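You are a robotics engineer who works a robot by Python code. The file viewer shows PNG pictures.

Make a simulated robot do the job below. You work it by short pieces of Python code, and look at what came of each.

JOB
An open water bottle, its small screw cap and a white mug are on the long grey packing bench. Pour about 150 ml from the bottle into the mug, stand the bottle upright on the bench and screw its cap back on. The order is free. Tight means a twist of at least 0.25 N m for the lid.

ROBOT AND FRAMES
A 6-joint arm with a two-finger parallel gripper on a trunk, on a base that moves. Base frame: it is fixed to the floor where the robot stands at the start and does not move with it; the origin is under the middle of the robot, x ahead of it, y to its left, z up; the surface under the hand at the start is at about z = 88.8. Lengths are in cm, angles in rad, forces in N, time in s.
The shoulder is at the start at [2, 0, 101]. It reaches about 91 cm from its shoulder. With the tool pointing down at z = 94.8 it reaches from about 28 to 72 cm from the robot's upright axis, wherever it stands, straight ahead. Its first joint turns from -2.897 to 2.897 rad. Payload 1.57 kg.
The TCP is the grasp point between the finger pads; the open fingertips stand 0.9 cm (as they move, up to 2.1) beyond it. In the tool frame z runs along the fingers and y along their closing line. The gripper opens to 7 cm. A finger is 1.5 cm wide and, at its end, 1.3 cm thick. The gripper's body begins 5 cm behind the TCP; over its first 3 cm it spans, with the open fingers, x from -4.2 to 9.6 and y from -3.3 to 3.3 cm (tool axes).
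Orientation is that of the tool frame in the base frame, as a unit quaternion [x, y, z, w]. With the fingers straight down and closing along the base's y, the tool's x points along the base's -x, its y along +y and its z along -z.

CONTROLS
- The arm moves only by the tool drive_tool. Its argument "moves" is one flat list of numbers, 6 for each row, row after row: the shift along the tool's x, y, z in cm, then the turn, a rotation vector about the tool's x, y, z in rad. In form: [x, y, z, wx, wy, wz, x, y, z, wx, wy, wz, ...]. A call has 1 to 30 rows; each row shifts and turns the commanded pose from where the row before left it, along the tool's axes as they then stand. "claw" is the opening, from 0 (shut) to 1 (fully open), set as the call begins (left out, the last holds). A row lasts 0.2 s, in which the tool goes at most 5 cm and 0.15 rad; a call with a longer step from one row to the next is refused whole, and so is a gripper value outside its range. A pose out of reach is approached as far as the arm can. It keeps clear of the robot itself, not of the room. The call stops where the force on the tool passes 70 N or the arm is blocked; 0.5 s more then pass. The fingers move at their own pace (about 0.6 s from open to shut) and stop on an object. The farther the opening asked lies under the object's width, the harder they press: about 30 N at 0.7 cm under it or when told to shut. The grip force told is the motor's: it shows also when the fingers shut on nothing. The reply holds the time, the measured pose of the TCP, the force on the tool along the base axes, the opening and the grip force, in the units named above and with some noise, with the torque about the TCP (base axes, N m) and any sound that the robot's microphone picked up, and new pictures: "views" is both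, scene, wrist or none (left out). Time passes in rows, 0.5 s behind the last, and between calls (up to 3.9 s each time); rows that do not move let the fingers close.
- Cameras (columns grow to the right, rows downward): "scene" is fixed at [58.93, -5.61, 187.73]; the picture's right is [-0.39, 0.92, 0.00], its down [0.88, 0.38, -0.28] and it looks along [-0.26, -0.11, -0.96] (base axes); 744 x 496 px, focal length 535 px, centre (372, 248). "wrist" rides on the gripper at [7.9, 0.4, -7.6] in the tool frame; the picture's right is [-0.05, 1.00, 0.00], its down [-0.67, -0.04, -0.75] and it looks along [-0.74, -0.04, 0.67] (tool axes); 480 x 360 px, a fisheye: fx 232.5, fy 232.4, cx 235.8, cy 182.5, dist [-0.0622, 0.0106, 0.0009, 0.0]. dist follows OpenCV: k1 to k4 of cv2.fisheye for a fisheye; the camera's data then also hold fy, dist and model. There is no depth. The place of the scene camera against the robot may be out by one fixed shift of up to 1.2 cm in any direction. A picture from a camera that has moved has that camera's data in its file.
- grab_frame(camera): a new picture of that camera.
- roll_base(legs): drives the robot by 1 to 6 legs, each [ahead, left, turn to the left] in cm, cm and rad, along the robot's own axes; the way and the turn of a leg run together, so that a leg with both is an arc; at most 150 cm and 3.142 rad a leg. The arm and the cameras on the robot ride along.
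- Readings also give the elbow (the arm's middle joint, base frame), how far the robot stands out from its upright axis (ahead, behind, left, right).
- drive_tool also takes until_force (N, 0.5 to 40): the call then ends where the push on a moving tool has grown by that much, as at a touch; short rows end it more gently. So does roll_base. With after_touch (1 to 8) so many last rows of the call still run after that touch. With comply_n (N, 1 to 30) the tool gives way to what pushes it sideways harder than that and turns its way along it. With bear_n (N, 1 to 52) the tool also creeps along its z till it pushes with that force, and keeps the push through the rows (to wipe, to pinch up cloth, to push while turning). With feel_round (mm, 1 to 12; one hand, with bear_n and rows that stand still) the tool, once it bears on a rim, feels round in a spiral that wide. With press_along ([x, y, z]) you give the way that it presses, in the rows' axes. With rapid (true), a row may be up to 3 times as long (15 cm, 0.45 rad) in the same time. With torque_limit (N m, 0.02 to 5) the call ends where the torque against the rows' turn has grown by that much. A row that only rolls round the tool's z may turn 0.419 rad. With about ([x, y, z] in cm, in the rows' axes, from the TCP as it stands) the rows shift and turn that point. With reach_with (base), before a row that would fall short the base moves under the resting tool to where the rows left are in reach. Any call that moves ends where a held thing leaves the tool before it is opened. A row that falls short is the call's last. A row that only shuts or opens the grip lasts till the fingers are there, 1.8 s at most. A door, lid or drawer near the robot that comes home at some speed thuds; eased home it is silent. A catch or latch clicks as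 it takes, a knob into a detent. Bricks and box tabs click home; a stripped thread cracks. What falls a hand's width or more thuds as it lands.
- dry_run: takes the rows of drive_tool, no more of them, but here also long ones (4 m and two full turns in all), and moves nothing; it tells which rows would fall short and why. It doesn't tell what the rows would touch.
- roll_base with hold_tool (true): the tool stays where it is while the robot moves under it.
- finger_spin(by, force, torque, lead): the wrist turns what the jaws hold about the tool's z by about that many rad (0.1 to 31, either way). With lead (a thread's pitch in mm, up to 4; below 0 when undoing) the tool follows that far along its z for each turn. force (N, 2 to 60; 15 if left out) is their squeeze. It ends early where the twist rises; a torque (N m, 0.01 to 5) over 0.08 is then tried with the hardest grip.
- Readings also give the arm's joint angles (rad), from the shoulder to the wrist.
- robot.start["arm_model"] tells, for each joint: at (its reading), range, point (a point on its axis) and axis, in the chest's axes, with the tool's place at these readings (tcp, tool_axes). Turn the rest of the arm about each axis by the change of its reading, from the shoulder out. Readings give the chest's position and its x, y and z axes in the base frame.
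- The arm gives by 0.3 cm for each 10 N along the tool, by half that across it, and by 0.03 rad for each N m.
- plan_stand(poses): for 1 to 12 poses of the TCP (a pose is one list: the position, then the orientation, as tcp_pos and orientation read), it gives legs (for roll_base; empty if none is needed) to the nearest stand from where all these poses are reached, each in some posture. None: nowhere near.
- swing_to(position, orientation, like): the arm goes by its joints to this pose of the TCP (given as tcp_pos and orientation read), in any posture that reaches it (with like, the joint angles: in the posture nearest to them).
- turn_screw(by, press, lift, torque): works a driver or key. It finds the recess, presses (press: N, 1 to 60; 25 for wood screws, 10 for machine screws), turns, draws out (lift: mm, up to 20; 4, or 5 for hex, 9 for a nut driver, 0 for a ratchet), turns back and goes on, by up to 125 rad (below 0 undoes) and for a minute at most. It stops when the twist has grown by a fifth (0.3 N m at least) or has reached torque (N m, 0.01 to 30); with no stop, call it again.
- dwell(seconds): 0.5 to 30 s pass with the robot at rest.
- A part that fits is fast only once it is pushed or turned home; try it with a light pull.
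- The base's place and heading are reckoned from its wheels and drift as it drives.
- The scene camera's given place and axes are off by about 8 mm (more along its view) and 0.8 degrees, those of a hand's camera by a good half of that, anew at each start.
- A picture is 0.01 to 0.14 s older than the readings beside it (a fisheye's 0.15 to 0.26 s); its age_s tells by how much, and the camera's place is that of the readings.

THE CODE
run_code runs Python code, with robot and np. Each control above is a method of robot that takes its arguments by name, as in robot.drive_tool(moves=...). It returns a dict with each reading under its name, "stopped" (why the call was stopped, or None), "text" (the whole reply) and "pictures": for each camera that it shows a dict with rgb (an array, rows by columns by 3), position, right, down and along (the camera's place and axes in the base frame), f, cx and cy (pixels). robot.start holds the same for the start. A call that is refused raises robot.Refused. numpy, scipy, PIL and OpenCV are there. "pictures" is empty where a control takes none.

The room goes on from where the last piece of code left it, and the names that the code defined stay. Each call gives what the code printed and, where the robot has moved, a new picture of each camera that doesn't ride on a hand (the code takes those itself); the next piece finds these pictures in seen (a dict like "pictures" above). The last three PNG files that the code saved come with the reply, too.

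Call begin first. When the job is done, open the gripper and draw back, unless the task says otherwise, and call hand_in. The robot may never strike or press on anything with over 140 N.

Request:
begin()

```text
The code runs in /workdir/runs/start0.
time_s: 0.0
tcp_pos: [42.03, -11.22, 124.37]
orientation: [0.0, 1.0, 0.0, -0.001]
wrist_force: [0.1, -0.8, -0.2]
moment: [0.01, 0.01, 0.0]
grip_width: 6.96
grip_force: 0.0
joint angles: [0.276, 0.063, 0.0, 1.426, 0.0, 1.653, -0.274]
elbow: [7.63, -1.74, 136.87]
robot x, y, heading: [0.19, 0.16, -0.007]
stands out: [46.8, 32.5, 28.6, 28.5]
chest position: [0.18, 0.08, 100.97]
chest axes: [[1.0, 0.0, -0.0009], [0.0, 1.0, -0.0003], [0.0009, 0.0003, 1.0]]
at 0 s; pictures: scene
```

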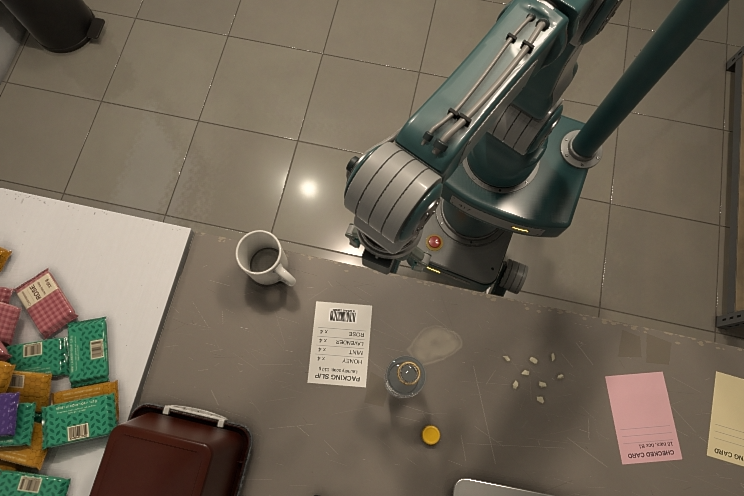

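```python
import pprint
s=robot.start
for k,v in s.items():
    if k=='pictures':
        for c,p in v.items():
            print(c,{a:(b if a!='rgb' else b.shape) for a,b in p.items()})
    else: print(k, v)
from PIL import Image
r=robot.grab_frame(camera='wrist')
print(r['text'])
p=r['pictures']['wrist']
print({a:(b if a!='rgb' else b.shape) for a,b in p.items()})
Image.fromarray(p['rgb']).resize((960,720),Image.LANCZOS).save('w.png')
sc=s['pictures']['scene']['rgb']
Image.fromarray(sc[200:496,200:520]).resize((1280,1184),Image.LANCZOS).save('s.png')
```

```text
stopped None
text time_s: 0.0
tcp_pos: [42.03, -11.22, 124.37]
orientation: [0.0, 1.0, 0.0, -0.001]
wrist_force: [0.1, -0.8, -0.2]
moment: [0.01, 0.01, 0.0]
grip_width: 6.96
grip_force: 0.0
joint angles: [0.276, 0.063, 0.0, 1.426, 0.0, 1.653, -0.274]
elbow: [7.63, -1.74, 136.87]
robot x, y, heading: [0.19, 0.16, -0.007]
stands out: [46.8, 32.5, 28.6, 28.5]
chest position: [0.18, 0.08, 100.97]
chest axes: [[1.0, 0.0, -0.0009], [0.0, 1.0, -0.0003], [0.0009, 0.0003, 1.0]]
time_s 0.0
tcp_pos [42.03, -11.22, 124.37]
orientation [0.0, 1.0, 0.0, -0.001]
wrist_force [0.1, -0.8, -0.2]
moment [0.01, 0.01, 0.0]
grip_width 6.96
grip_force 0.0
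joint angles [0.276, 0.063, 0.0, 1.426, 0.0, 1.653, -0.274]
elbow [7.63, -1.74, 136.87]
robot x, y, heading [0.19, 0.16, -0.007]
stands out [46.8, 32.5, 28.6, 28.5]
chest position [0.18, 0.08, 100.97]
chest axes [[1.0, 0.0, -0.0009], [0.0, 1.0, -0.0003], [0.0009, 0.0003, 1.0]]
scene {'position': array([ 58.93,  -5.61, 187.73]), 'right': array([-0.394 ,  0.9191,  0.    ]), 'down': array([ 0.8815,  0.3779, -0.283 ]), 'along': array([-0.2601, -0.1115, -0.9591]), 'f': 535.1, 'cx': 372.0, 'cy': 248.0, 'age_s': 0.092, 'rgb': (496, 744, 3)}
wrist {'position': array([ 33.99, -10.8 , 131.98]), 'right': array([ 0.054 ,  0.9986, -0.0012]), 'down': array([ 0.6669, -0.0351,  0.7443]), 'along': array([ 0.7432, -0.041 , -0.6678]), 'f': 232.5, 'cx': 235.8, 'cy': 182.5, 'fy': 232.4, 'dist': array([-0.0622,  0.0106,  0.0009,  0.    ]), 'model': 'fisheye', 'age_s': 0.213, 'rgb': (360, 480, 3)}
arm_model {'at': [0.27489, 0.06301, 0.0, 1.42541, 0.0, 1.65318, -0.27489], 'range': [[-2.86234, 2.86234], [-1.46608, 2.05949], [0.0, 0.0], [0.03491, 2.56563], [-2.86234, 2.86234], [-2.00713, 2.00713], [-3.00197, 3.00197]], 'point': [[1.92, -0.03, -16.64], [1.91, -0.03, 0.11], [2.56, -0.22, 10.96], [7.72, -1.7, 36.02], [18.4, -4.71, 40.76], [41.74, -11.29, 42.78], [41.75, -11.29, 35.78]], 'axis': [[0.0009, 0.0003, -1.0], [0.2714, 0.9625, 0.0006], [0.0, 0.0, 0.0], [0.2714, 0.9625, 0.0006], [0.9591, -0.2706, 0.083], [0.2715, 0.9625, 0.0005], [0.0009, 0.0003, -1.0]], 'slides': [False, False, False, False, False, False, False], 'tcp': [41.76, -11.29, 23.67], 'tool_axes': [[-1.0, 0.0001, -0.0009], [0.0001, 1.0, 0.0003], [0.0009, 0.0003, -1.0]]}
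taken
{'position': array([ 33.99, -10.8 , 131.98]), 'right': array([ 0.054 ,  0.9986, -0.0012]), 'down': array([ 0.6669, -0.0351,  0.7443]), 'along': array([ 0.7432, -0.041 , -0.6678]), 'f': 232.5, 'cx': 235.8, 'cy': 182.5, 'fy': 232.4, 'dist': array([-0.0622,  0.0106,  0.0009,  0.    ]), 'model': 'fisheye', 'age_s': 0.213, 'rgb': (360, 480, 3)}
at 0 s; pictures: w.png, s.png
```

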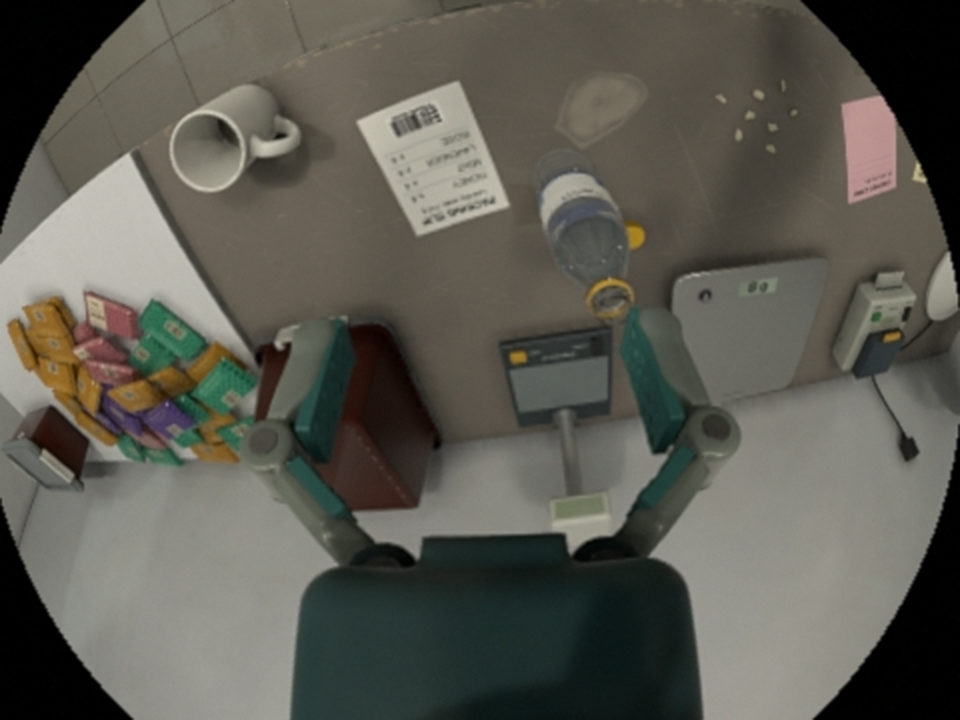

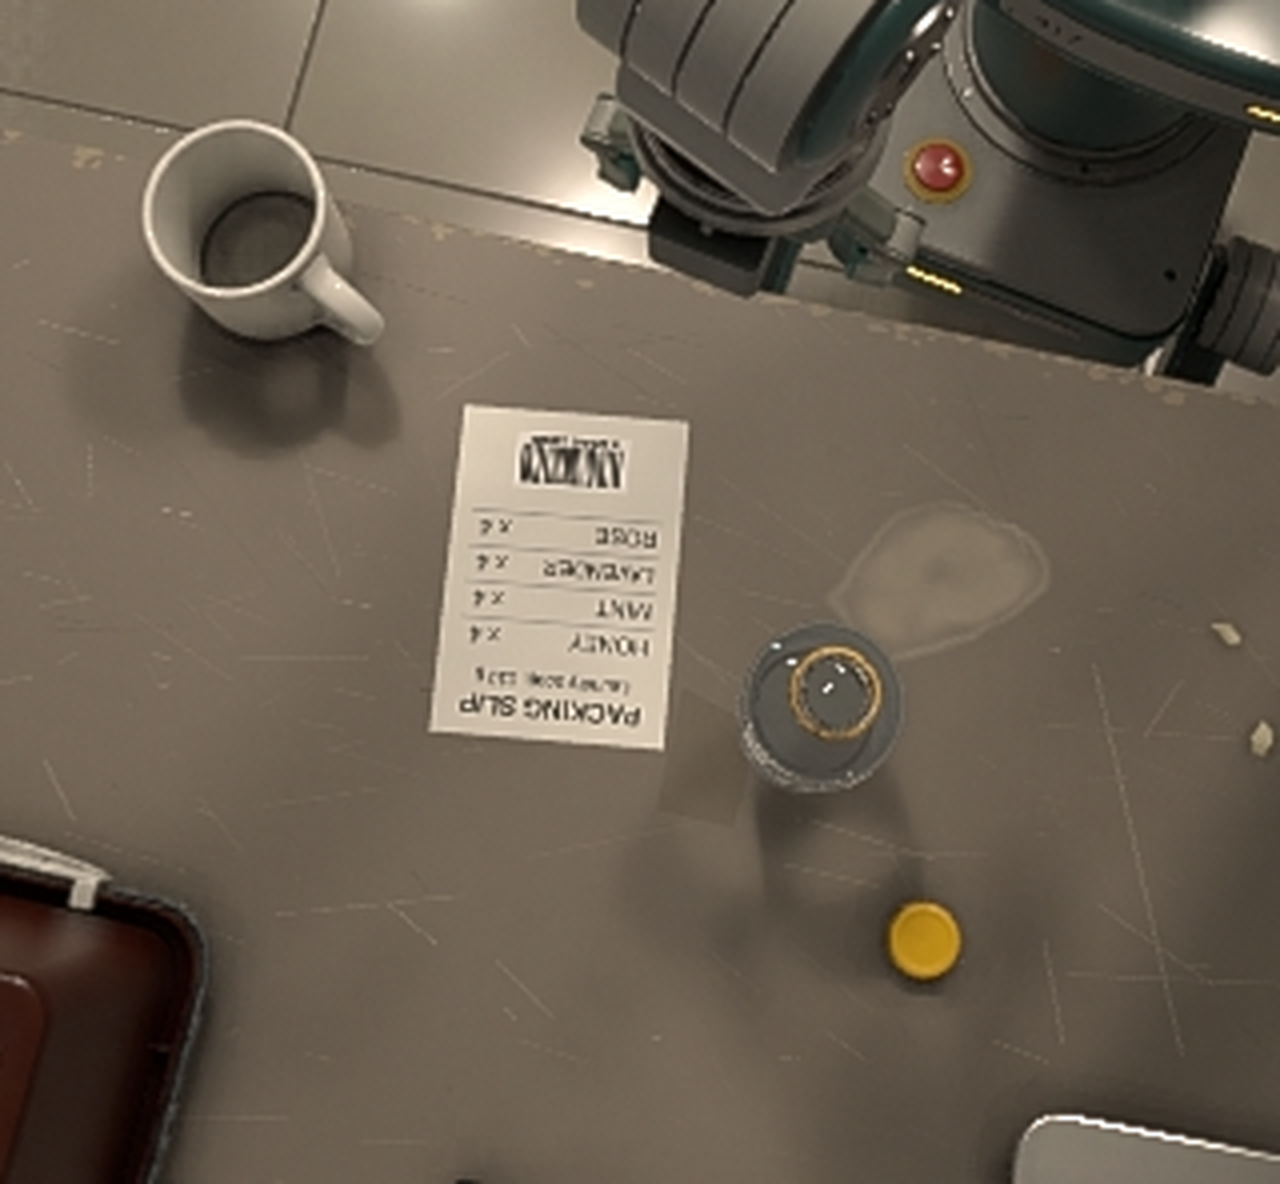

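```python
import cv2
from scipy.spatial.transform import Rotation as Rot
from PIL import Image, ImageDraw
np.set_printoptions(precision=3,suppress=True)
def camR(p):
    M=np.array([p['right'],p['down'],p['along']],float)
    u,_,vt=np.linalg.svd(M); return u@vt
def ray(p,uv):
    uv=np.array(uv,float)
    if p.get('model')=='fisheye':
        K=np.array([[p['f'],0,p['cx']],[0,p['fy'],p['cy']],[0,0,1.]])
        n=cv2.fisheye.undistortPoints(uv.reshape(1,1,2),K,np.array(p['dist'],float)).ravel()
    else: n=np.array([(uv[0]-p['cx'])/p['f'],(uv[1]-p['cy'])/p['f']])
    d=camR(p).T@np.array([n[0],n[1],1.]); return np.array(p['position'],float),d/np.linalg.norm(d)
def proj(p,X):
    X=np.atleast_2d(np.array(X,float)); c=(X-np.array(p['position']))@camR(p).T
    if p.get('model')=='fisheye':
        r=np.hypot(c[:,0],c[:,1]); th=np.arctan2(r,c[:,2]); k=p['dist']
        td=th*(1+k[0]*th**2+k[1]*th**4+k[2]*th**6+k[3]*th**8)
        s=td/np.maximum(r,1e-9)
        return np.c_[p['f']*c[:,0]*s+p['cx'],p['fy']*c[:,1]*s+p['cy']]
    return np.c_[p['f']*c[:,0]/c[:,2]+p['cx'],p['f']*c[:,1]/c[:,2]+p['cy']]
def onz(p,uv,z):
    o,d=ray(p,uv); return o+d*(z-o[2])/d[2]
def tri(obs):
    A=np.zeros((3,3));b=np.zeros(3);L=[]
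    for p,uv in obs:
        o,d=ray(p,uv);P=np.eye(3)-np.outer(d,d);A+=P;b+=P@o;L.append((P,o))
    X=np.linalg.solve(A,b); return X,[round(float(np.linalg.norm(P@(X-o))),2) for P,o in L]
S0=robot.start['pictures']['scene']; W0=p
print('neck',tri([(S0,(200+836/4-.5,200+693/4-.5)),(W0,(610/2-.5,298/2-.5))]))
print('cap',tri([(S0,(200+924/4-.5,200+940/4-.5)),(W0,(633/2-.5,236/2-.5))]))
print('mug rim',tri([(S0,(200+236/4-.5,200+208/4-.5)),(W0,(209/2-.5,150/2-.5))]))
for a,b in [((465,405),(358,122)),((689,422),(458,82)),((664,750),(509,207)),((430,731),(418,235))]:
    print('slip',tri([(S0,(200+a[0]/4-.5,200+a[1]/4-.5)),(W0,(b[0]/2-.5,b[1]/2-.5))]))
for uv in [(190,228),(400,277),(744,338),(150,405),(250,425),(455,482)]:
    print(uv,onz(S0,uv,88.8))
for i in range(3):
    r=robot.dwell(seconds=3); print(r['wrist_force'],r['moment'])
print(r['text'])
```

```text
neck (array([ 52.782,  -2.798, 109.58 ]), [0.19, 0.19])
cap (array([59.415,  5.128, 91.273]), [0.29, 0.29])
mug rim (array([ 43.137, -33.782,  98.15 ]), [0.2, 0.2])
slip (array([ 45.952, -22.328,  90.227]), [0.16, 0.16])
slip (array([ 42.749, -12.586,  91.321]), [0.01, 0.01])
slip (array([56.484, -8.164, 90.448]), [0.25, 0.25])
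slip (array([ 59.768, -17.934,  89.815]), [0.12, 0.12])
(190, 228) [ 42.342 -51.317  88.8  ]
(400, 277) [35.28  -9.968 88.8  ]
(744, 338) [21.021 52.469 88.8  ]
(150, 405) [ 74.308 -41.867  88.8  ]
(250, 425) [ 70.33  -24.034  88.8  ]
(455, 482) [64.802 12.325 88.8  ]
[-0.3, 0.0, 0.5] [-0.02, -0.01, -0.01]
[0.3, -0.6, 0.0] [0.01, 0.0, 0.01]
[0.6, -0.6, 0.2] [0.01, 0.01, -0.03]
time_s: 9.0
tcp_pos: [42.05, -11.22, 124.33]
orientation: [0.0, 1.0, 0.0, -0.001]
wrist_force: [0.6, -0.6, 0.2]
mean force: [0.02, -0.04, 0.02]
moment: [0.01, 0.01, -0.03]
grip_width: 6.96
grip_force: 0.1
joint angles: [0.274, 0.063, 0.0, 1.426, 0.0, 1.653, -0.274]
elbow: [7.9, -1.52, 136.95]
robot x, y, heading: [0.19, 0.16, -0.007]
stands out: [46.8, 32.5, 28.6, 28.5]
chest position: [0.18, 0.08, 100.97]
chest axes: [[1.0, 0.0, -0.0009], [0.0, 1.0, -0.0003], [0.0009, 0.0003, 1.0]]
at 9 s; pictures: scene
```

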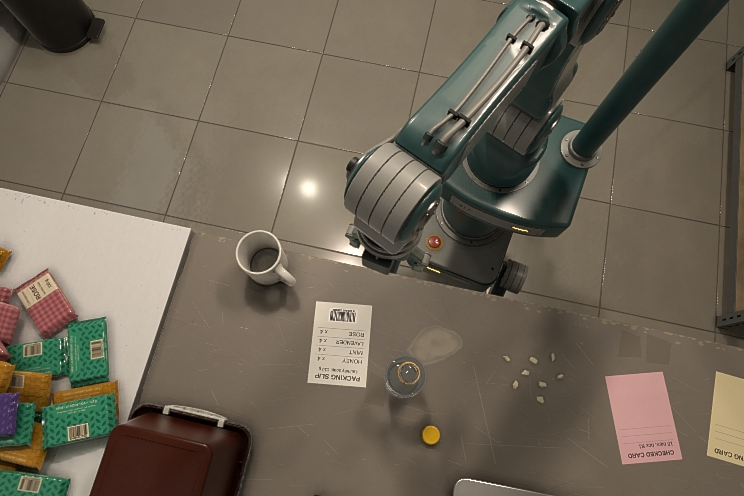

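```python
import re, pickle
LAST={'r':r}
def pose(r=None):
    r=r or LAST['r']; return np.array(r['tcp_pos'],float),Rot.from_quat(r['orientation'])
def rows_between(p0,R0,p1,R1,step=3.0,astep=0.1,n=None):
    dR=(R0.inv()*R1).as_rotvec()
    if n is None: n=int(max(1,np.ceil(np.linalg.norm(p1-p0)/step),np.ceil(np.linalg.norm(dR)/astep)))
    rows=[]
    for i in range(n):
        Ri=R0*Rot.from_rotvec(dR*i/n)
        rows.append(list(Ri.inv().apply((p1-p0)/n))+list(dR/n))
    return rows
def brief(r):
    print('t',r['time_s'],'p',r['tcp_pos'],'q',r['orientation'],'F',r['wrist_force'],'mF',r.get('mean force'),'M',r['moment'],'g',r['grip_width'],r['grip_force'],'stop',r['stopped'])
    for l in r['text'].split('\n'):
        if not l.startswith(('time_s','tcp_pos','orientation','wrist_force','moment','grip_','joint angles','elbow','robot x','stands out','chest','mean force')): print('   >>',l)
def drive(rows,quiet=False,**kw):
    r=robot.drive_tool(moves=[float(x) for row in rows for x in row],**kw); LAST['r']=r
    if not quiet or r['stopped']: brief(r)
    return r
def goto(p1,R1=None,step=3.0,astep=0.1,quiet=False,**kw):
    p0,R0=pose(); R1=R0 if R1 is None else R1
    rows=rows_between(p0,R0,np.array(p1,float),R1,step,astep)
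    for i in range(0,len(rows),30):
        r=drive(rows[i:i+30],quiet=quiet,**kw)
        if r['stopped']: break
    return r
def dry(p1,R1):
    p0,R0=pose(); rows=rows_between(p0,R0,np.array(p1,float),R1,5,0.15)
    return robot.dry_run(moves=[float(x) for row in rows for x in row])['text']
def dwell(s,quiet=False):
    r=robot.dwell(seconds=s); LAST['r']=r
    if not quiet: brief(r)
    return r
V={}
def snap(name,cam='wrist'):
    g=robot.grab_frame(camera=cam); p=dict(g['pictures'][cam]); p['tcp']=pose()[0]; p['q']=pose()[1].as_quat(); V[name]=p; return p
def show(p,fn,box=None,sc=2):
    im=Image.fromarray(p['rgb'])
    if box: im=im.crop(box)
    im=im.resize((int(im.width*sc),int(im.height*sc)),Image.BICUBIC); im.save(fn); return im
def sheet(names,fn,sc=1.5,cols=2):
    ims=[Image.fromarray(V[n]['rgb']) for n in names]; w,h=int(ims[0].width*sc),int(ims[0].height*sc)
    o=Image.new('RGB',(w*cols,h*((len(ims)+cols-1)//cols)))
    for i,im in enumerate(ims): o.paste(im.resize((w,h),Image.BICUBIC),((i%cols)*w,(i//cols)*h))
    o.save(fn)
Rdown=Rot.from_quat([0,1,0,0])
def Rz(a): return Rot.from_euler('z',a,degrees=True)
def Ry(a): return Rot.from_euler('y',a,degrees=True)
def Rx(a): return Rot.from_euler('x',a,degrees=True)
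snap('a0')
for nm,pp,RR in [('a1',[42,2,122],Rdown),('a2',[42,-24,118],Rz(0)*Rdown),('a3',[36,-28,112],Rz(-20)*Rdown),('a4',[38,-22,108],Rz(35)*Rdown)]:
    if nm=='a2': goto([42,-20,122],Rdown,quiet=True)
    goto(pp,RR); dwell(0.6,True); snap(nm)
sheet(['a1','a2','a3','a4'],'w.png')
```

```text
t 11.2 p [41.82, 1.87, 122.06] q [0.0, 1.0, -0.001, -0.001] F [0.6, -0.2, 0.4] mF None M [-0.04, -0.02, -0.01] g 6.96 0.0 stop None
   >> joints allow a turn about the tool's z of: [2.967, -2.967]
t 15.3 p [41.97, -24.15, 117.81] q [-0.001, 1.0, 0.002, 0.003] F [0.7, -0.3, -0.3] mF None M [0.0, 0.01, 0.01] g 6.96 0.0 stop None
   >> joints allow a turn about the tool's z of: [3.491, -2.443]
t 17.2 p [35.9, -28.07, 111.93] q [0.175, 0.985, -0.001, 0.002] F [-0.1, -0.5, 0.7] mF None M [-0.01, -0.02, 0.02] g 6.96 0.0 stop None
   >> joints allow a turn about the tool's z of: [3.316, -2.618]
t 20.3 p [38.14, -21.94, 108.2] q [-0.298, 0.955, 0.001, -0.003] F [0.1, -0.7, 0.4] mF None M [-0.03, 0.0, 0.01] g 6.96 0.0 stop None
   >> joints allow a turn about the tool's z of: [4.014, -1.745]
at 21 s; pictures: scene, w.png
```

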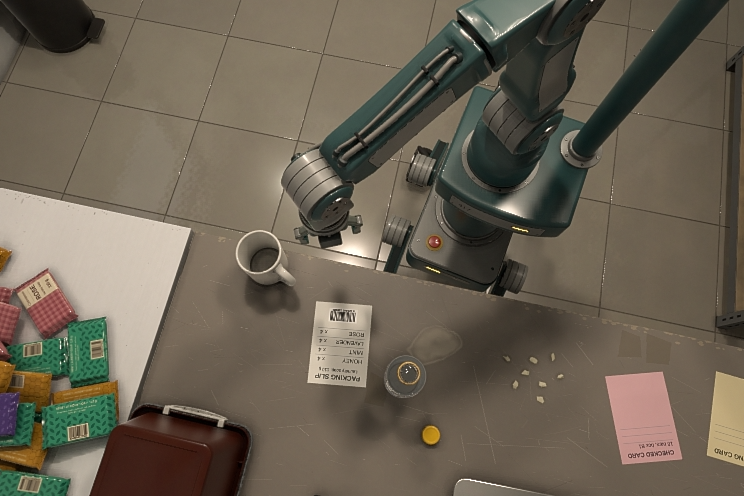

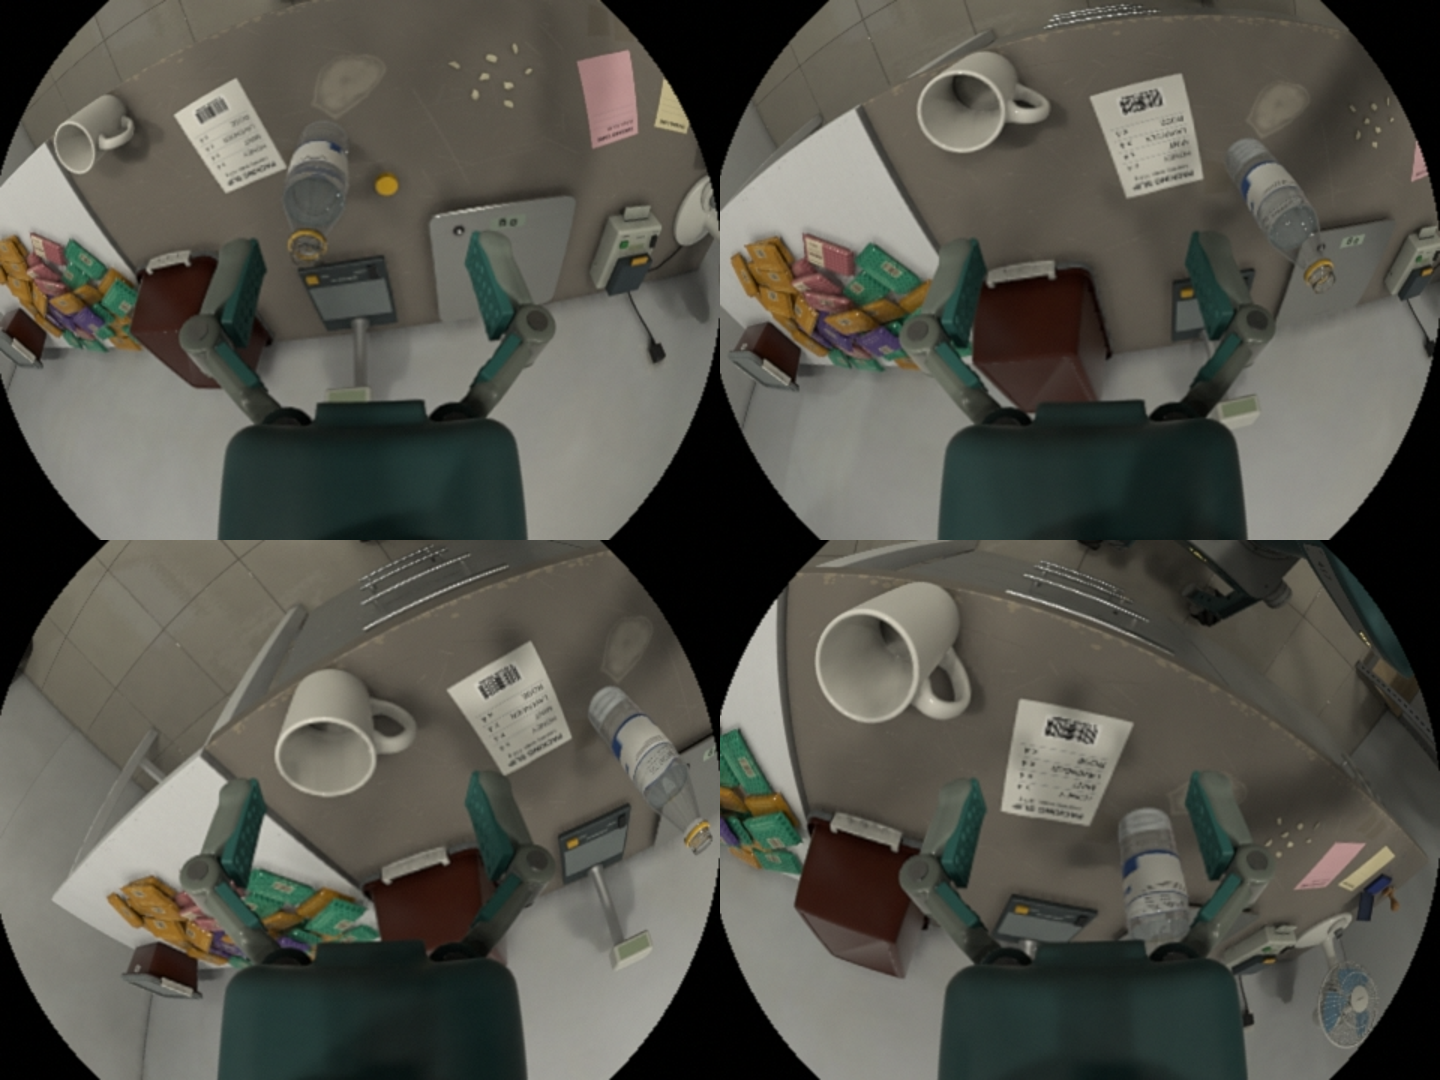

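```python
lst=[('b1',[38,-14,108],Rz(30)*Ry(-28)*Rdown),
     ('b2',[38,-4,109],Rz(0)*Ry(-28)*Rdown),
     ('b3',[41,8,109],Rz(-40)*Ry(-28)*Rdown),
     ('b4',[48,14,116],Rz(-70)*Rdown),
     ('b5',[50,-10,120],Ry(15)*Rdown),
     ('b6',[48,-22,114],Rz(75)*Rdown),
     ('b7',[47,-18,114],Rz(-75)*Rdown),
     ('b8',[47,-26,113],Ry(22)*Rdown)]
for nm,pp,RR in lst:
    if nm=='b4': goto([41,10,117],quiet=True)
    if nm=='b5': goto([48,10,121],quiet=True)
    if nm=='b6': goto([48,-22,120],Rdown,quiet=True)
    if nm=='b7': goto([47,-20,117],Rdown,quiet=True)
    r=goto(pp,RR,quiet=True); 
    if r['stopped']: break
    r=dwell(0.6,True); print(nm,r['tcp_pos'],r['joint angles']); snap(nm)
sheet(['b1','b2','b3','b4'],'w.png');sheet(['b5','b6','b7','b8'],'w2.png')
```

```text
b1 [37.78, -14.09, 107.94] [0.588, -0.108, 0.0, 2.14, 0.545, 0.955, -1.401]
b2 [38.04, -3.96, 108.92] [0.147, -0.302, 0.0, 2.285, 0.112, 0.672, -0.216]
b3 [41.13, 7.94, 109.02] [-0.4, -0.082, 0.0, 2.079, -0.529, 0.984, 1.36]
b4 [47.91, 13.91, 116.05] [-0.291, 0.225, 0.0, 1.456, 0.0, 1.459, 1.515]
b5 [50.18, -10.01, 119.88] [0.188, 0.426, 0.0, 1.079, -0.047, 1.892, -0.195]
b6 [48.0, -22.16, 114.03] [0.452, 0.318, 0.0, 1.382, 0.003, 1.438, -1.761]
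b7 [47.12, -17.92, 113.92] [0.382, 0.246, 0.0, 1.484, 0.002, 1.414, 0.925]
b8 [46.97, -26.36, 113.14] [0.469, 0.548, 0.0, 1.096, -0.171, 1.834, -0.483]
at 55 s; pictures: scene, w.png, w2.png
```

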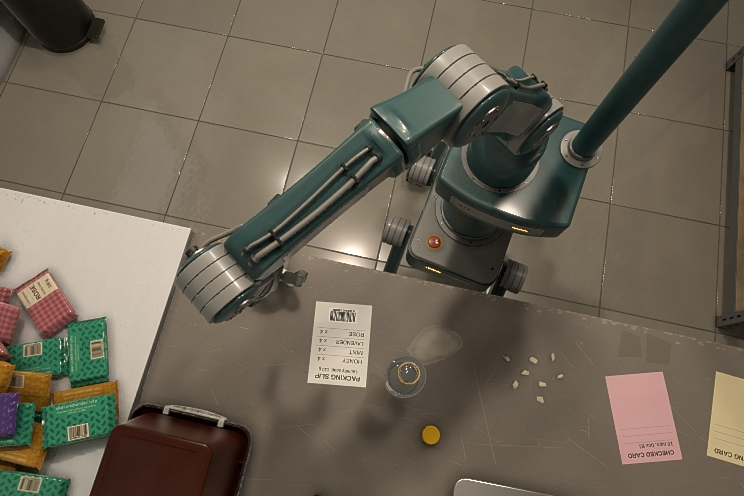

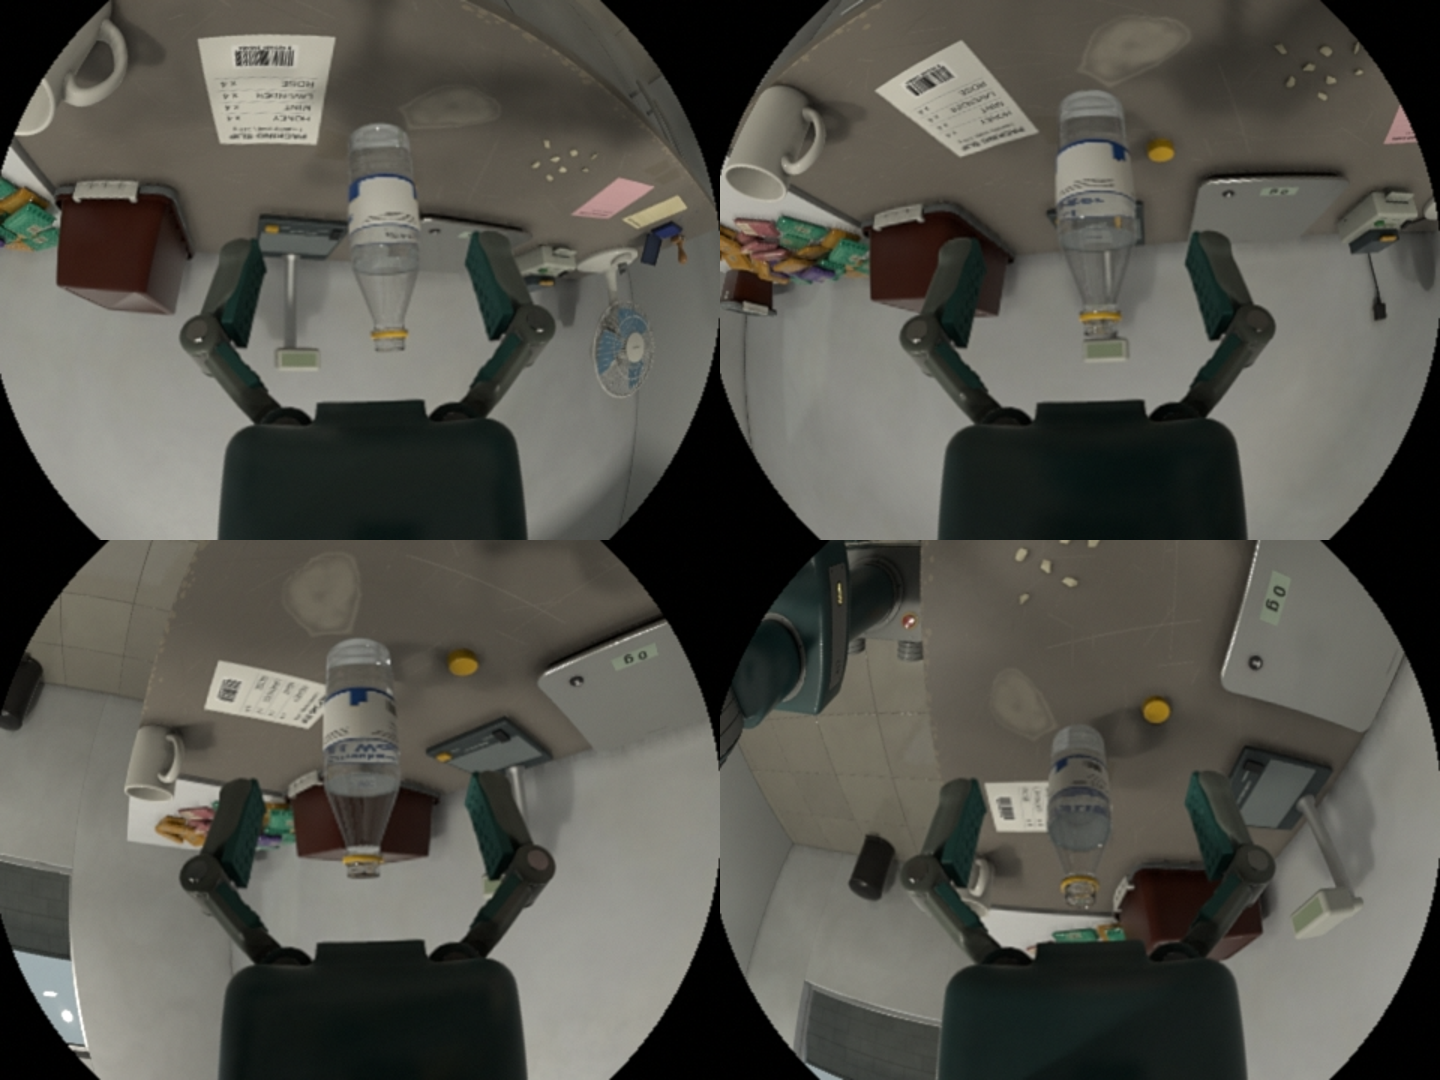

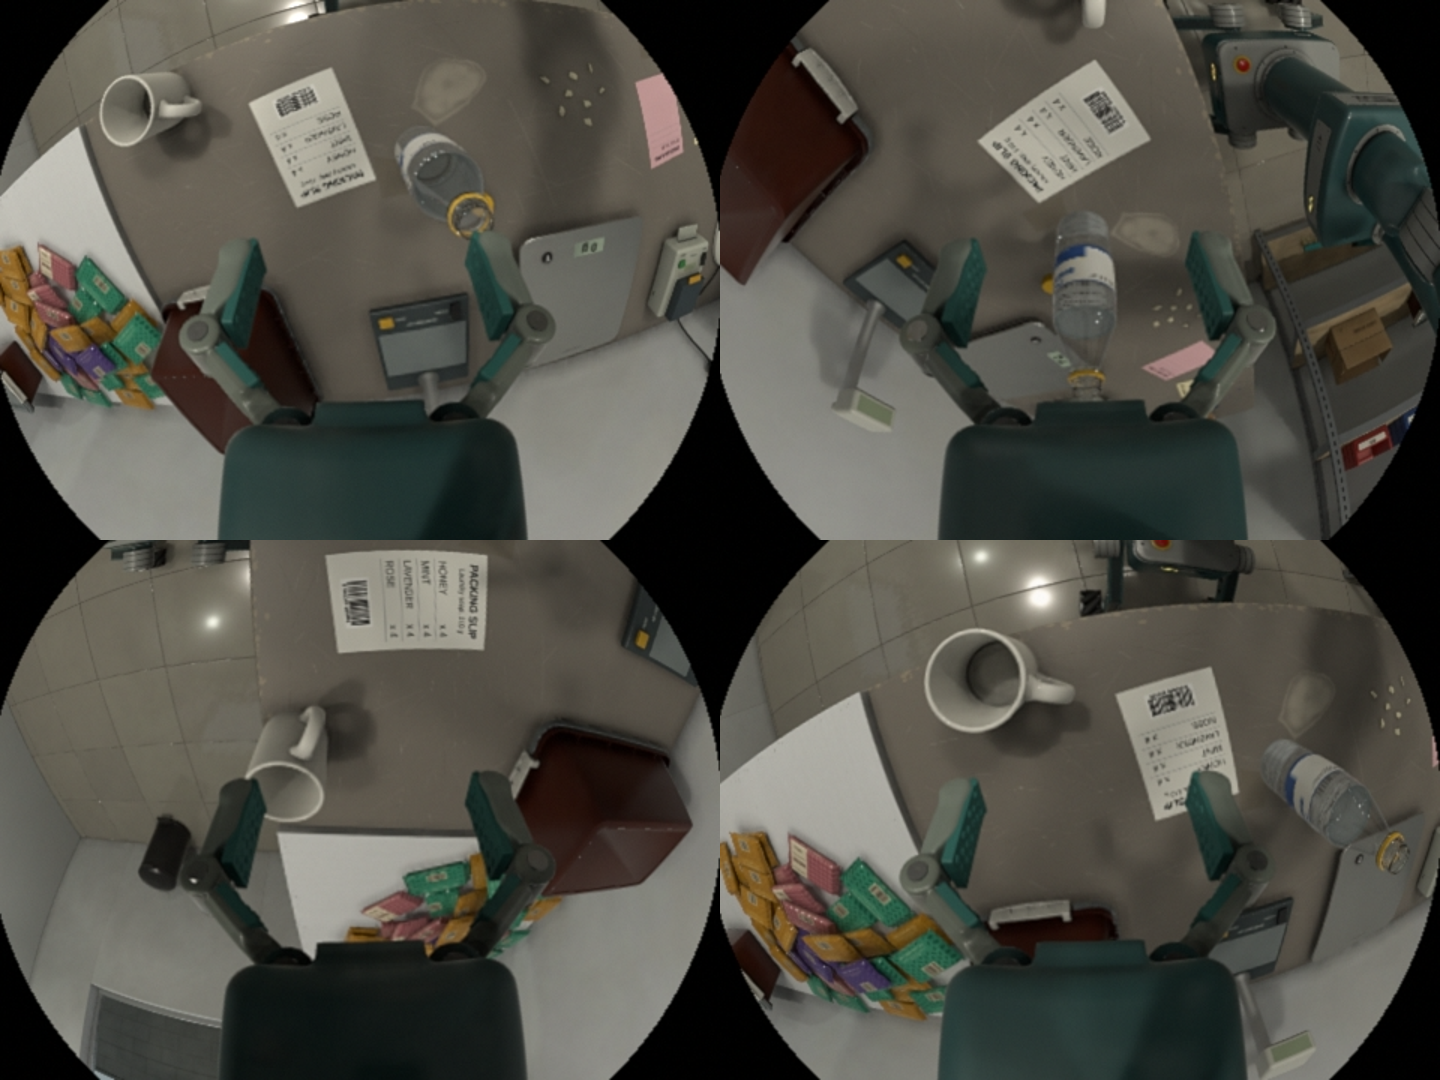

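```python
from scipy.optimize import least_squares
from scipy.ndimage import map_coordinates, gaussian_filter
# corners order: A(near,right) B(near,left) C(far,left) D(far,right)
man={'a0':[(358/2,122/2),(458/2,82/2),(509/2,207/2),(418/2,235/2)]}
def sh(pts,ox,oy): return [((x-ox)/1.5,(y-oy)/1.5) if x else None for x,y in pts]
N=(0,0)
man['a1']=sh([(175,114),(236,79),N,(228,192)],0,0)
man['a2']=sh([(1090,96),(1182,74),(1201,180),(1127,197)],720,0)
man['a3']=sh([(447,689),(530,642),(571,739),(507,774)],0,540)
man['a4']=sh([(1020,699),(1133,721),(1089,825),(1002,817)],720,540)
man['b1']=sh([(198,38),(335,37),(318,144),(220,144)],0,0)
man['b2']=sh([(876,90),(962,40),(1038,133),(961,156)],720,0)
man['b3']=sh([(205,709),(218,661),N,(308,728)],0,540)
man['b4']=sh([(990,831),(985,783),N,N],720,540)
man['b5']=sh([(249,102),(332,68),(375,180),(298,207)],0,0)
man['b6']=sh([(1096,60),(1150,138),(1039,202),(978,141)],720,0)
man['b7']=sh([(338,653),(326,555),(487,555),(484,650)],0,540)
man['b8']=sh([(1116,693),(1212,667),N,(1156,820)],720,540)
obs=[]
for n,pts in man.items():
    g=cv2.cvtColor(V[n]['rgb'],cv2.COLOR_RGB2GRAY).astype(np.float32)
    for i,q in enumerate(pts):
        if q is None: continue
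        c=np.array([[[q[0]-.3,q[1]-.3]]],np.float32)
        c2=cv2.cornerSubPix(g,c.copy(),(3,3),(-1,-1),(3,30,0.01))
        obs.append((n,i,c2.ravel().astype(float) if np.linalg.norm(c2-c)<1.5 else c.ravel().astype(float)))
def corr(p,m):
    Rt=Rot.from_quat(p['q']); q=dict(p)
    q['position']=np.array(p['position'])+Rt.apply(m[:3])
    dR=Rt*Rot.from_rotvec(m[3:6])*Rt.inv()
    for k in('right','down','along'): q[k]=dR.apply(np.array(p[k]))
    return q
def res(x):
    m=x[:6];P=x[6:].reshape(4,3); o=[]
    for n,i,uv in obs: o+=list(proj(corr(V[n],m),P[i])[0]-uv)
    return np.r_[o,m[:3]/0.5*0.5,m[3:]/0.01*0.5]
P0=np.array([[45.9,-22.3,89],[42.7,-12.6,89],[56.5,-8.2,89],[59.8,-17.9,89]])
f=least_squares(res,np.r_[np.zeros(6),P0.ravel()],loss='soft_l1')
M=f.x[:6];PS=f.x[6:].reshape(4,3);print(M,PS,np.sqrt(np.mean(f.fun[:-6]**2)))
print([np.linalg.norm(PS[i]-PS[(i+1)%4]) for i in range(4)])
for (n,i,uv),e in zip(obs,f.fun[:-6].reshape(-1,2)): print(n,i,e.round(1),end='; ')
```

```text
[ 0.17  -0.564  0.142 -0.005  0.001 -0.009] [[ 46.156 -22.814  88.841]
 [ 42.96  -12.86   88.812]
 [ 57.021  -8.335  88.865]
 [ 60.188 -18.249  88.894]] 0.88914021874954
[np.float64(10.455123437256916), np.float64(14.771537095994692), np.float64(10.4082183459448), np.float64(14.756021543432992)]
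a0 0 [ 0.4 -0. ]; a0 1 [ 0.2 -0. ]; a0 2 [0.2 0.4]; a0 3 [ 0.5 -0. ]; a1 0 [-0.3 -0.2]; a1 1 [-0.2 -0.1]; a1 3 [-1.5  0.5]; a2 0 [ 0.4 -0.4]; a2 1 [ 0.2 -0.4]; a2 2 [ 1.5 -1.1]; a2 3 [ 0.6 -0.1]; a3 0 [-0.2  0.7]; a3 1 [-0.1  0.9]; a3 2 [-0.7  0.9]; a3 3 [-2.3  1.5]; a4 0 [ 0.1 -0.6]; a4 1 [ 0.1 -0.5]; a4 2 [ 0.2 -0.5]; a4 3 [-0.5 -4.3]; b1 0 [-0.1  0.5]; b1 1 [0.2 0.5]; b1 2 [0.3 0.4]; b1 3 [0.4 0.8]; b2 0 [-0.2 -0.9]; b2 1 [ 0.1 -0.8]; b2 2 [ 0.1 -0.1]; b2 3 [-0.3 -0.7]; b3 0 [0.5 0.1]; b3 1 [0.4 0.2]; b3 3 [ 0.8 -0.1]; b4 0 [5.  0.1]; b4 1 [0.  0.3]; b5 0 [-0.9  0. ]; b5 1 [-0.8  0.2]; b5 2 [-0.7  0.4]; b5 3 [-0.6  0.4]; b6 0 [-0.2  0.1]; b6 1 [-0.3 -0.3]; b6 2 [-0.3 -0.1]; b6 3 [0.1 0.3]; b7 0 [-0.7 -0. ]; b7 1 [-0.6 -0.1]; b7 2 [-0.3 -0.1]; b7 3 [-0.5 -0.4]; b8 0 [0.8 0.1]; b8 1 [0.5 0.4]; b8 3 [ 1.3 -0.1];
at 55 s; pictures: none, as the robot has not moved
```

```python
bad={('a4',3),('b4',0),('a3',3),('a2',2),('a1',3)}
obs=[o for o in obs if (o[0],o[1]) not in bad]
f=least_squares(res,f.x,loss='soft_l1');M=f.x[:6];PS=f.x[6:].reshape(4,3);print(M,PS,np.sqrt(np.mean(f.fun[:-6]**2)))
def C(n): return corr(V[n],M)
# virtual pinhole upright view
def rect(p,center,half_w,half_h,ppc=40):
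    center=np.array(center,float); d=center-p['position']; d[2]=0; d/=np.linalg.norm(d)
    rt=np.cross(d,[0,0,1.]); u=np.arange(-half_w,half_w,1/ppc); v=np.arange(half_h,-half_h,-1/ppc)
    X=center+u[None,:,None]*rt+v[:,None,None]*np.array([0,0,1.])
    uv=proj(p,X.reshape(-1,3)).reshape(len(v),len(u),2).astype(np.float32)
    return cv2.remap(p['rgb'],uv[...,0],uv[...,1],cv2.INTER_CUBIC)
def yellow(p):
    h=cv2.cvtColor(p['rgb'],cv2.COLOR_RGB2HSV); return (h[...,0]>15)&(h[...,0]<30)&(h[...,1]>140)&(h[...,2]>90)
ring={'b1':(390/1.5,334/1.5),'b2':((1101-720)/1.5,317/1.5),'b3':(362/1.5,(860-540)/1.5),'b4':((1080-720)/1.5,(886-540)/1.5),'b5':(471/1.5,214/1.5),'a1':(307/1.5,244/1.5),'a0':(305,148.5),'b6':((1087-720)/1.5,377/1.5)}
print(tri([(C(n),(u-.3,v-.3)) for n,(u,v) in ring.items()]))
B=tri([(C(n),(u-.3,v-.3)) for n,(u,v) in ring.items()])[0]
ims=[]
for n in ['b1','b2','b3']:
    im=rect(C(n),[B[0],B[1],100],5,13); im=np.ascontiguousarray(im)
    for z in range(88,113):
        y=int((113-z)*40); cv2.line(im,(0,y),(25,y),(255,0,0),1); cv2.putText(im,str(z),(27,y+4),0,0.4,(255,0,0),1)
    for u in range(-4,5): cv2.line(im,(200+u*40,0),(200+u*40,20),(255,0,0),1)
    cv2.line(im,(200,0),(200,1040),(255,0,0),1)
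    ims.append(im)
Image.fromarray(np.hstack(ims)).save('w.png')
```

```text
[ 0.173 -0.545  0.126 -0.004  0.001 -0.008] [[ 46.172 -22.826  88.835]
 [ 42.959 -12.867  88.823]
 [ 56.997  -8.334  88.889]
 [ 60.224 -18.342  88.859]] 0.4279622750347819
(array([ 53.179,  -2.963, 108.68 ]), [0.08, 0.09, 0.1, 0.07, 0.12, 0.03, 0.04, 0.07])
at 55 s; pictures: w.png
```

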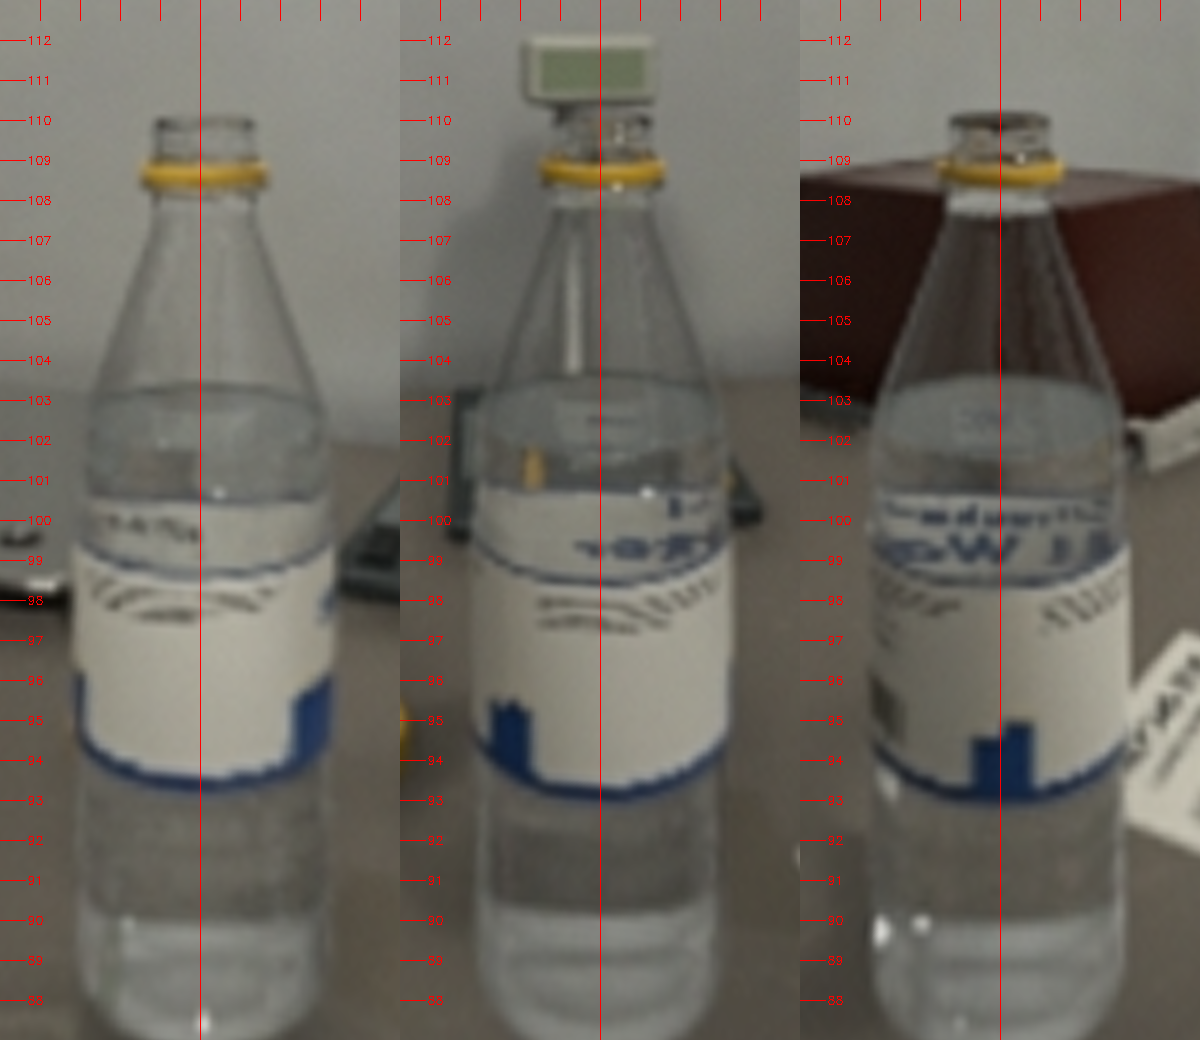

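```python
def circ(c,r,n=90):
    a=np.linspace(0,2*np.pi,n,endpoint=False); return np.c_[c[0]+r*np.cos(a),c[1]+r*np.sin(a),np.full(n,c[2])]
def topview(p,c,half=7,ppc=30):
    u=np.arange(-half,half,1/ppc)
    X=np.array(c,float)+u[None,:,None]*np.array([0,1.,0])+u[:,None,None]*np.array([1.,0,0])
    uv=proj(p,X.reshape(-1,3)).reshape(len(u),len(u),2).astype(np.float32)
    im=cv2.remap(p['rgb'],uv[...,0],uv[...,1],cv2.INTER_CUBIC); return np.ascontiguousarray(im)
# hand picked outer rim extremes (sheet px)
rim={'a2':sh([(918,112),(1005,112),(962,152),(962,72)],720,0),
     'a3':sh([(275,757),(377,757),(326,796),(326,718)],0,540),
     'a4':sh([(817,660),(919,672),(868,721),(866,609)],720,540),
     'b5':sh([(100,110),(161,110),(128,146),(133,74)],0,0),
     'b8':sh([(925,682),(1027,680),(975,732),(977,629)],720,540)}
def rres(x):
    o=[]
    for n,pts in rim.items():
        uv=proj(C(n),circ(x[:3],x[3],720))
        for q in pts: o.append(np.min(np.linalg.norm(uv-(np.array(q)-.3),axis=1)))
    return o
g=least_squares(rres,[43.2,-34,98,4.0],diff_step=1e-3);print(g.x,np.round(g.fun,1)); MUG=g.x[:3];MUGR=g.x[3]
ims=[]
for n in ['a2','a3','a4','b5','b8','b7']:
    im=topview(C(n),MUG); cv2.circle(im,(210,210),int(MUGR*30),(255,0,0),1); ims.append(im)
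Image.fromarray(np.vstack([np.hstack(ims[:3]),np.hstack(ims[3:])])).save('w.png')
cp={'a1':(387/1.5,184/1.5),'b2':((1161-720)/1.5,151/1.5),'b3':(463/1.5,(662-540)/1.5),'b4':((1157-720)/1.5,(711-540)/1.5)}
CAP,e=tri([(C(n),(u-.3,v-.3)) for n,(u,v) in cp.items()]);print(CAP,e)
ims=[rect(C(n),CAP,3,3,50) for n in cp]
Image.fromarray(np.hstack(ims)).save('w2.png')
```

```text
[ 43.456 -34.058  97.913   4.009] [0.1 0.9 0.2 1.6 0.4 0.4 0.3 0.4 0.3 1.  0.5 0.9 0.4 4.8 1.1 1.8 1.3 0.9
 0.9 0.9]
[60.195  5.161 89.523] [0.04, 0.09, 0.15, 0.11]
at 55 s; pictures: w.png, w2.png
```

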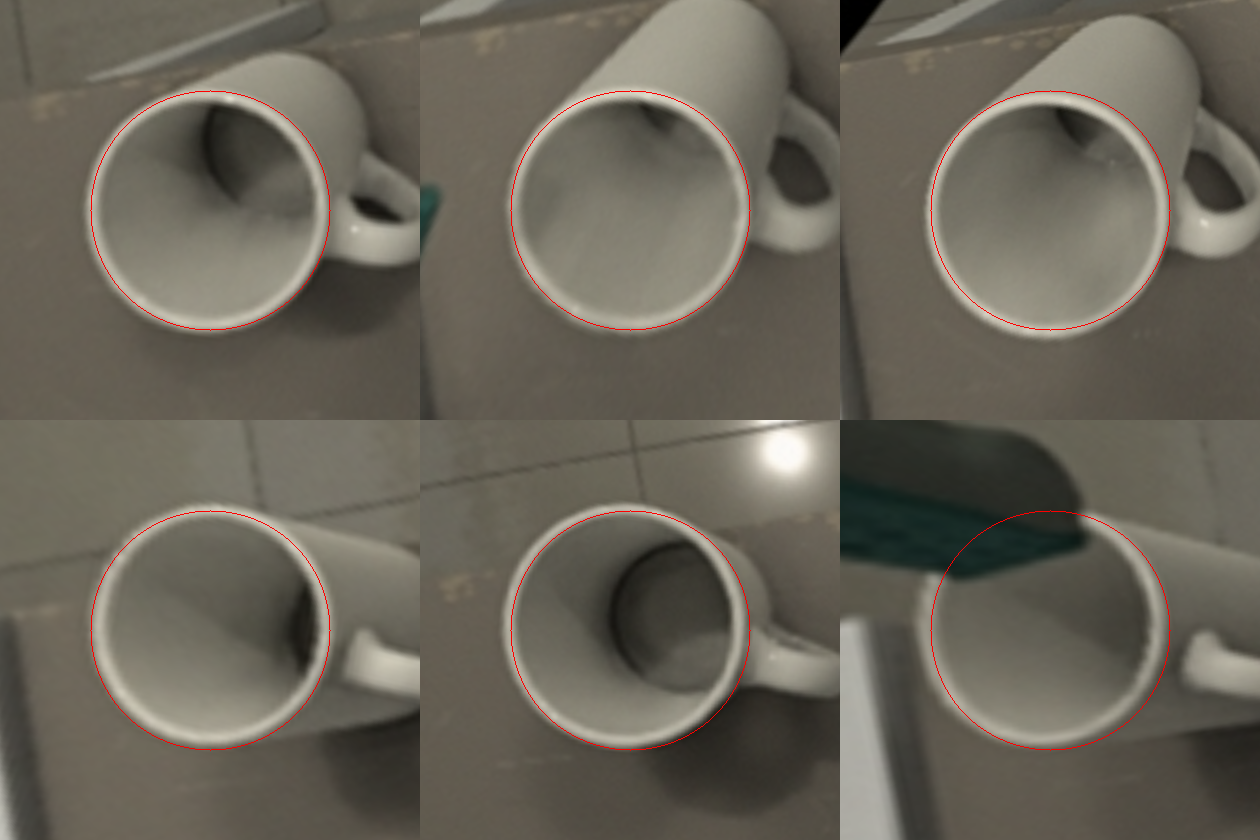

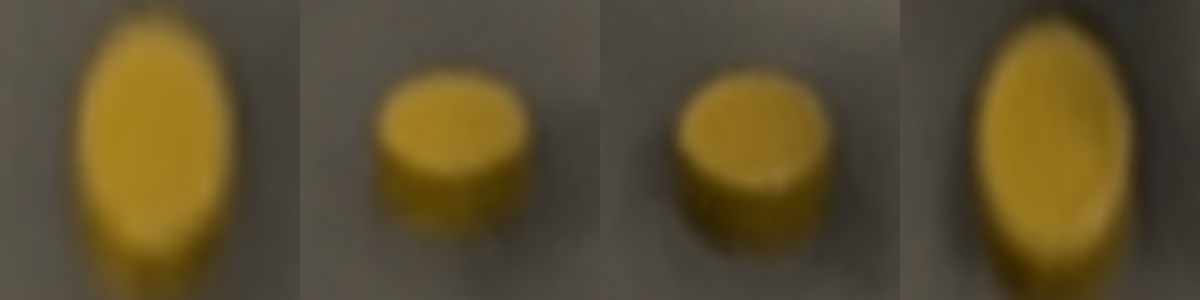

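```python
MUG=np.array([43.45,-34.15,98.05]); BOT=np.array([53.2,-2.95]); ZB=88.85
p=C('b1'); Rt=Rot.from_quat(p['q'])
im=show(p,'w.png',(100,130,400,290),4); d=ImageDraw.Draw(im)
for s_ in(-1,1):
    pts=np.array([[x,3.48*s_,z] for x,z in[(-.75,.9),(.75,.9),(.75,-2),(-.75,-2),(-.75,.9)]])
    for pp,col in((p,'red'),(V['b1'],'yellow')):
        uv=(proj(pp,p['tcp']+Rt.apply(pts))+.5-[100,130])*4; d.line([tuple(a) for a in uv],fill=col)
im.save('w.png')
TH=12
def Rside(phi,th=TH): return Rz(phi)*Ry(-(90-th))*Rdown
def hdir(phi): return np.array([np.cos(np.radians(phi)),np.sin(np.radians(phi)),0])
print(Rside(-30).as_matrix())
def dry_path(P):
    p0,R0=pose(); rows=[]
    for p1,R1 in P:
        rows+=rows_between(p0,R0,np.array(p1,float),R1,n=3); p0,R0=np.array(p1,float),R1
    return robot.dry_run(moves=[float(x) for row in rows for x in row])['text']
G=np.array([*BOT,98.9])
for phi in(-30,-40):
    print(phi,dry_path([([45,-14,122],Rdown),(G-hdir(phi)*7+[0,0,22],Rside(phi,40)),(G-hdir(phi)*8+[0,0,8],Rside(phi)),(G-hdir(phi)*8,Rside(phi)),(G,Rside(phi)),(G+[0,0,6],Rside(phi)),
      ([52,-22,104],Rside(-40)),([51,-24.5,101],Rot.from_rotvec(hdir(-40)*np.radians(45))*Rside(-40)),([51,-24.5,101],Rot.from_rotvec(hdir(-40)*np.radians(90))*Rside(-40))]))
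```

```text
[[-0.18   0.5    0.847]
 [ 0.104  0.866 -0.489]
 [-0.978  0.    -0.208]]
-30 would fall short: row 22, 23, 24, 25, 26, 27 (row 22: joint 6 at its end (1 is at the shoulder); short by 0.6 cm and 0.105 rad; another posture of the arm reaches the last pose; with reach_with the robot looks for a place from which the rows are in reach)
-40 would fall short: row 22, 23, 24, 25, 26, 27 (row 22: joint 6 at its end (1 is at the shoulder); short by 0.7 cm and 0.105 rad; another posture of the arm reaches the last pose; with reach_with the robot looks for a place from which the rows are in reach)
at 55 s; pictures: scene, w.png
```

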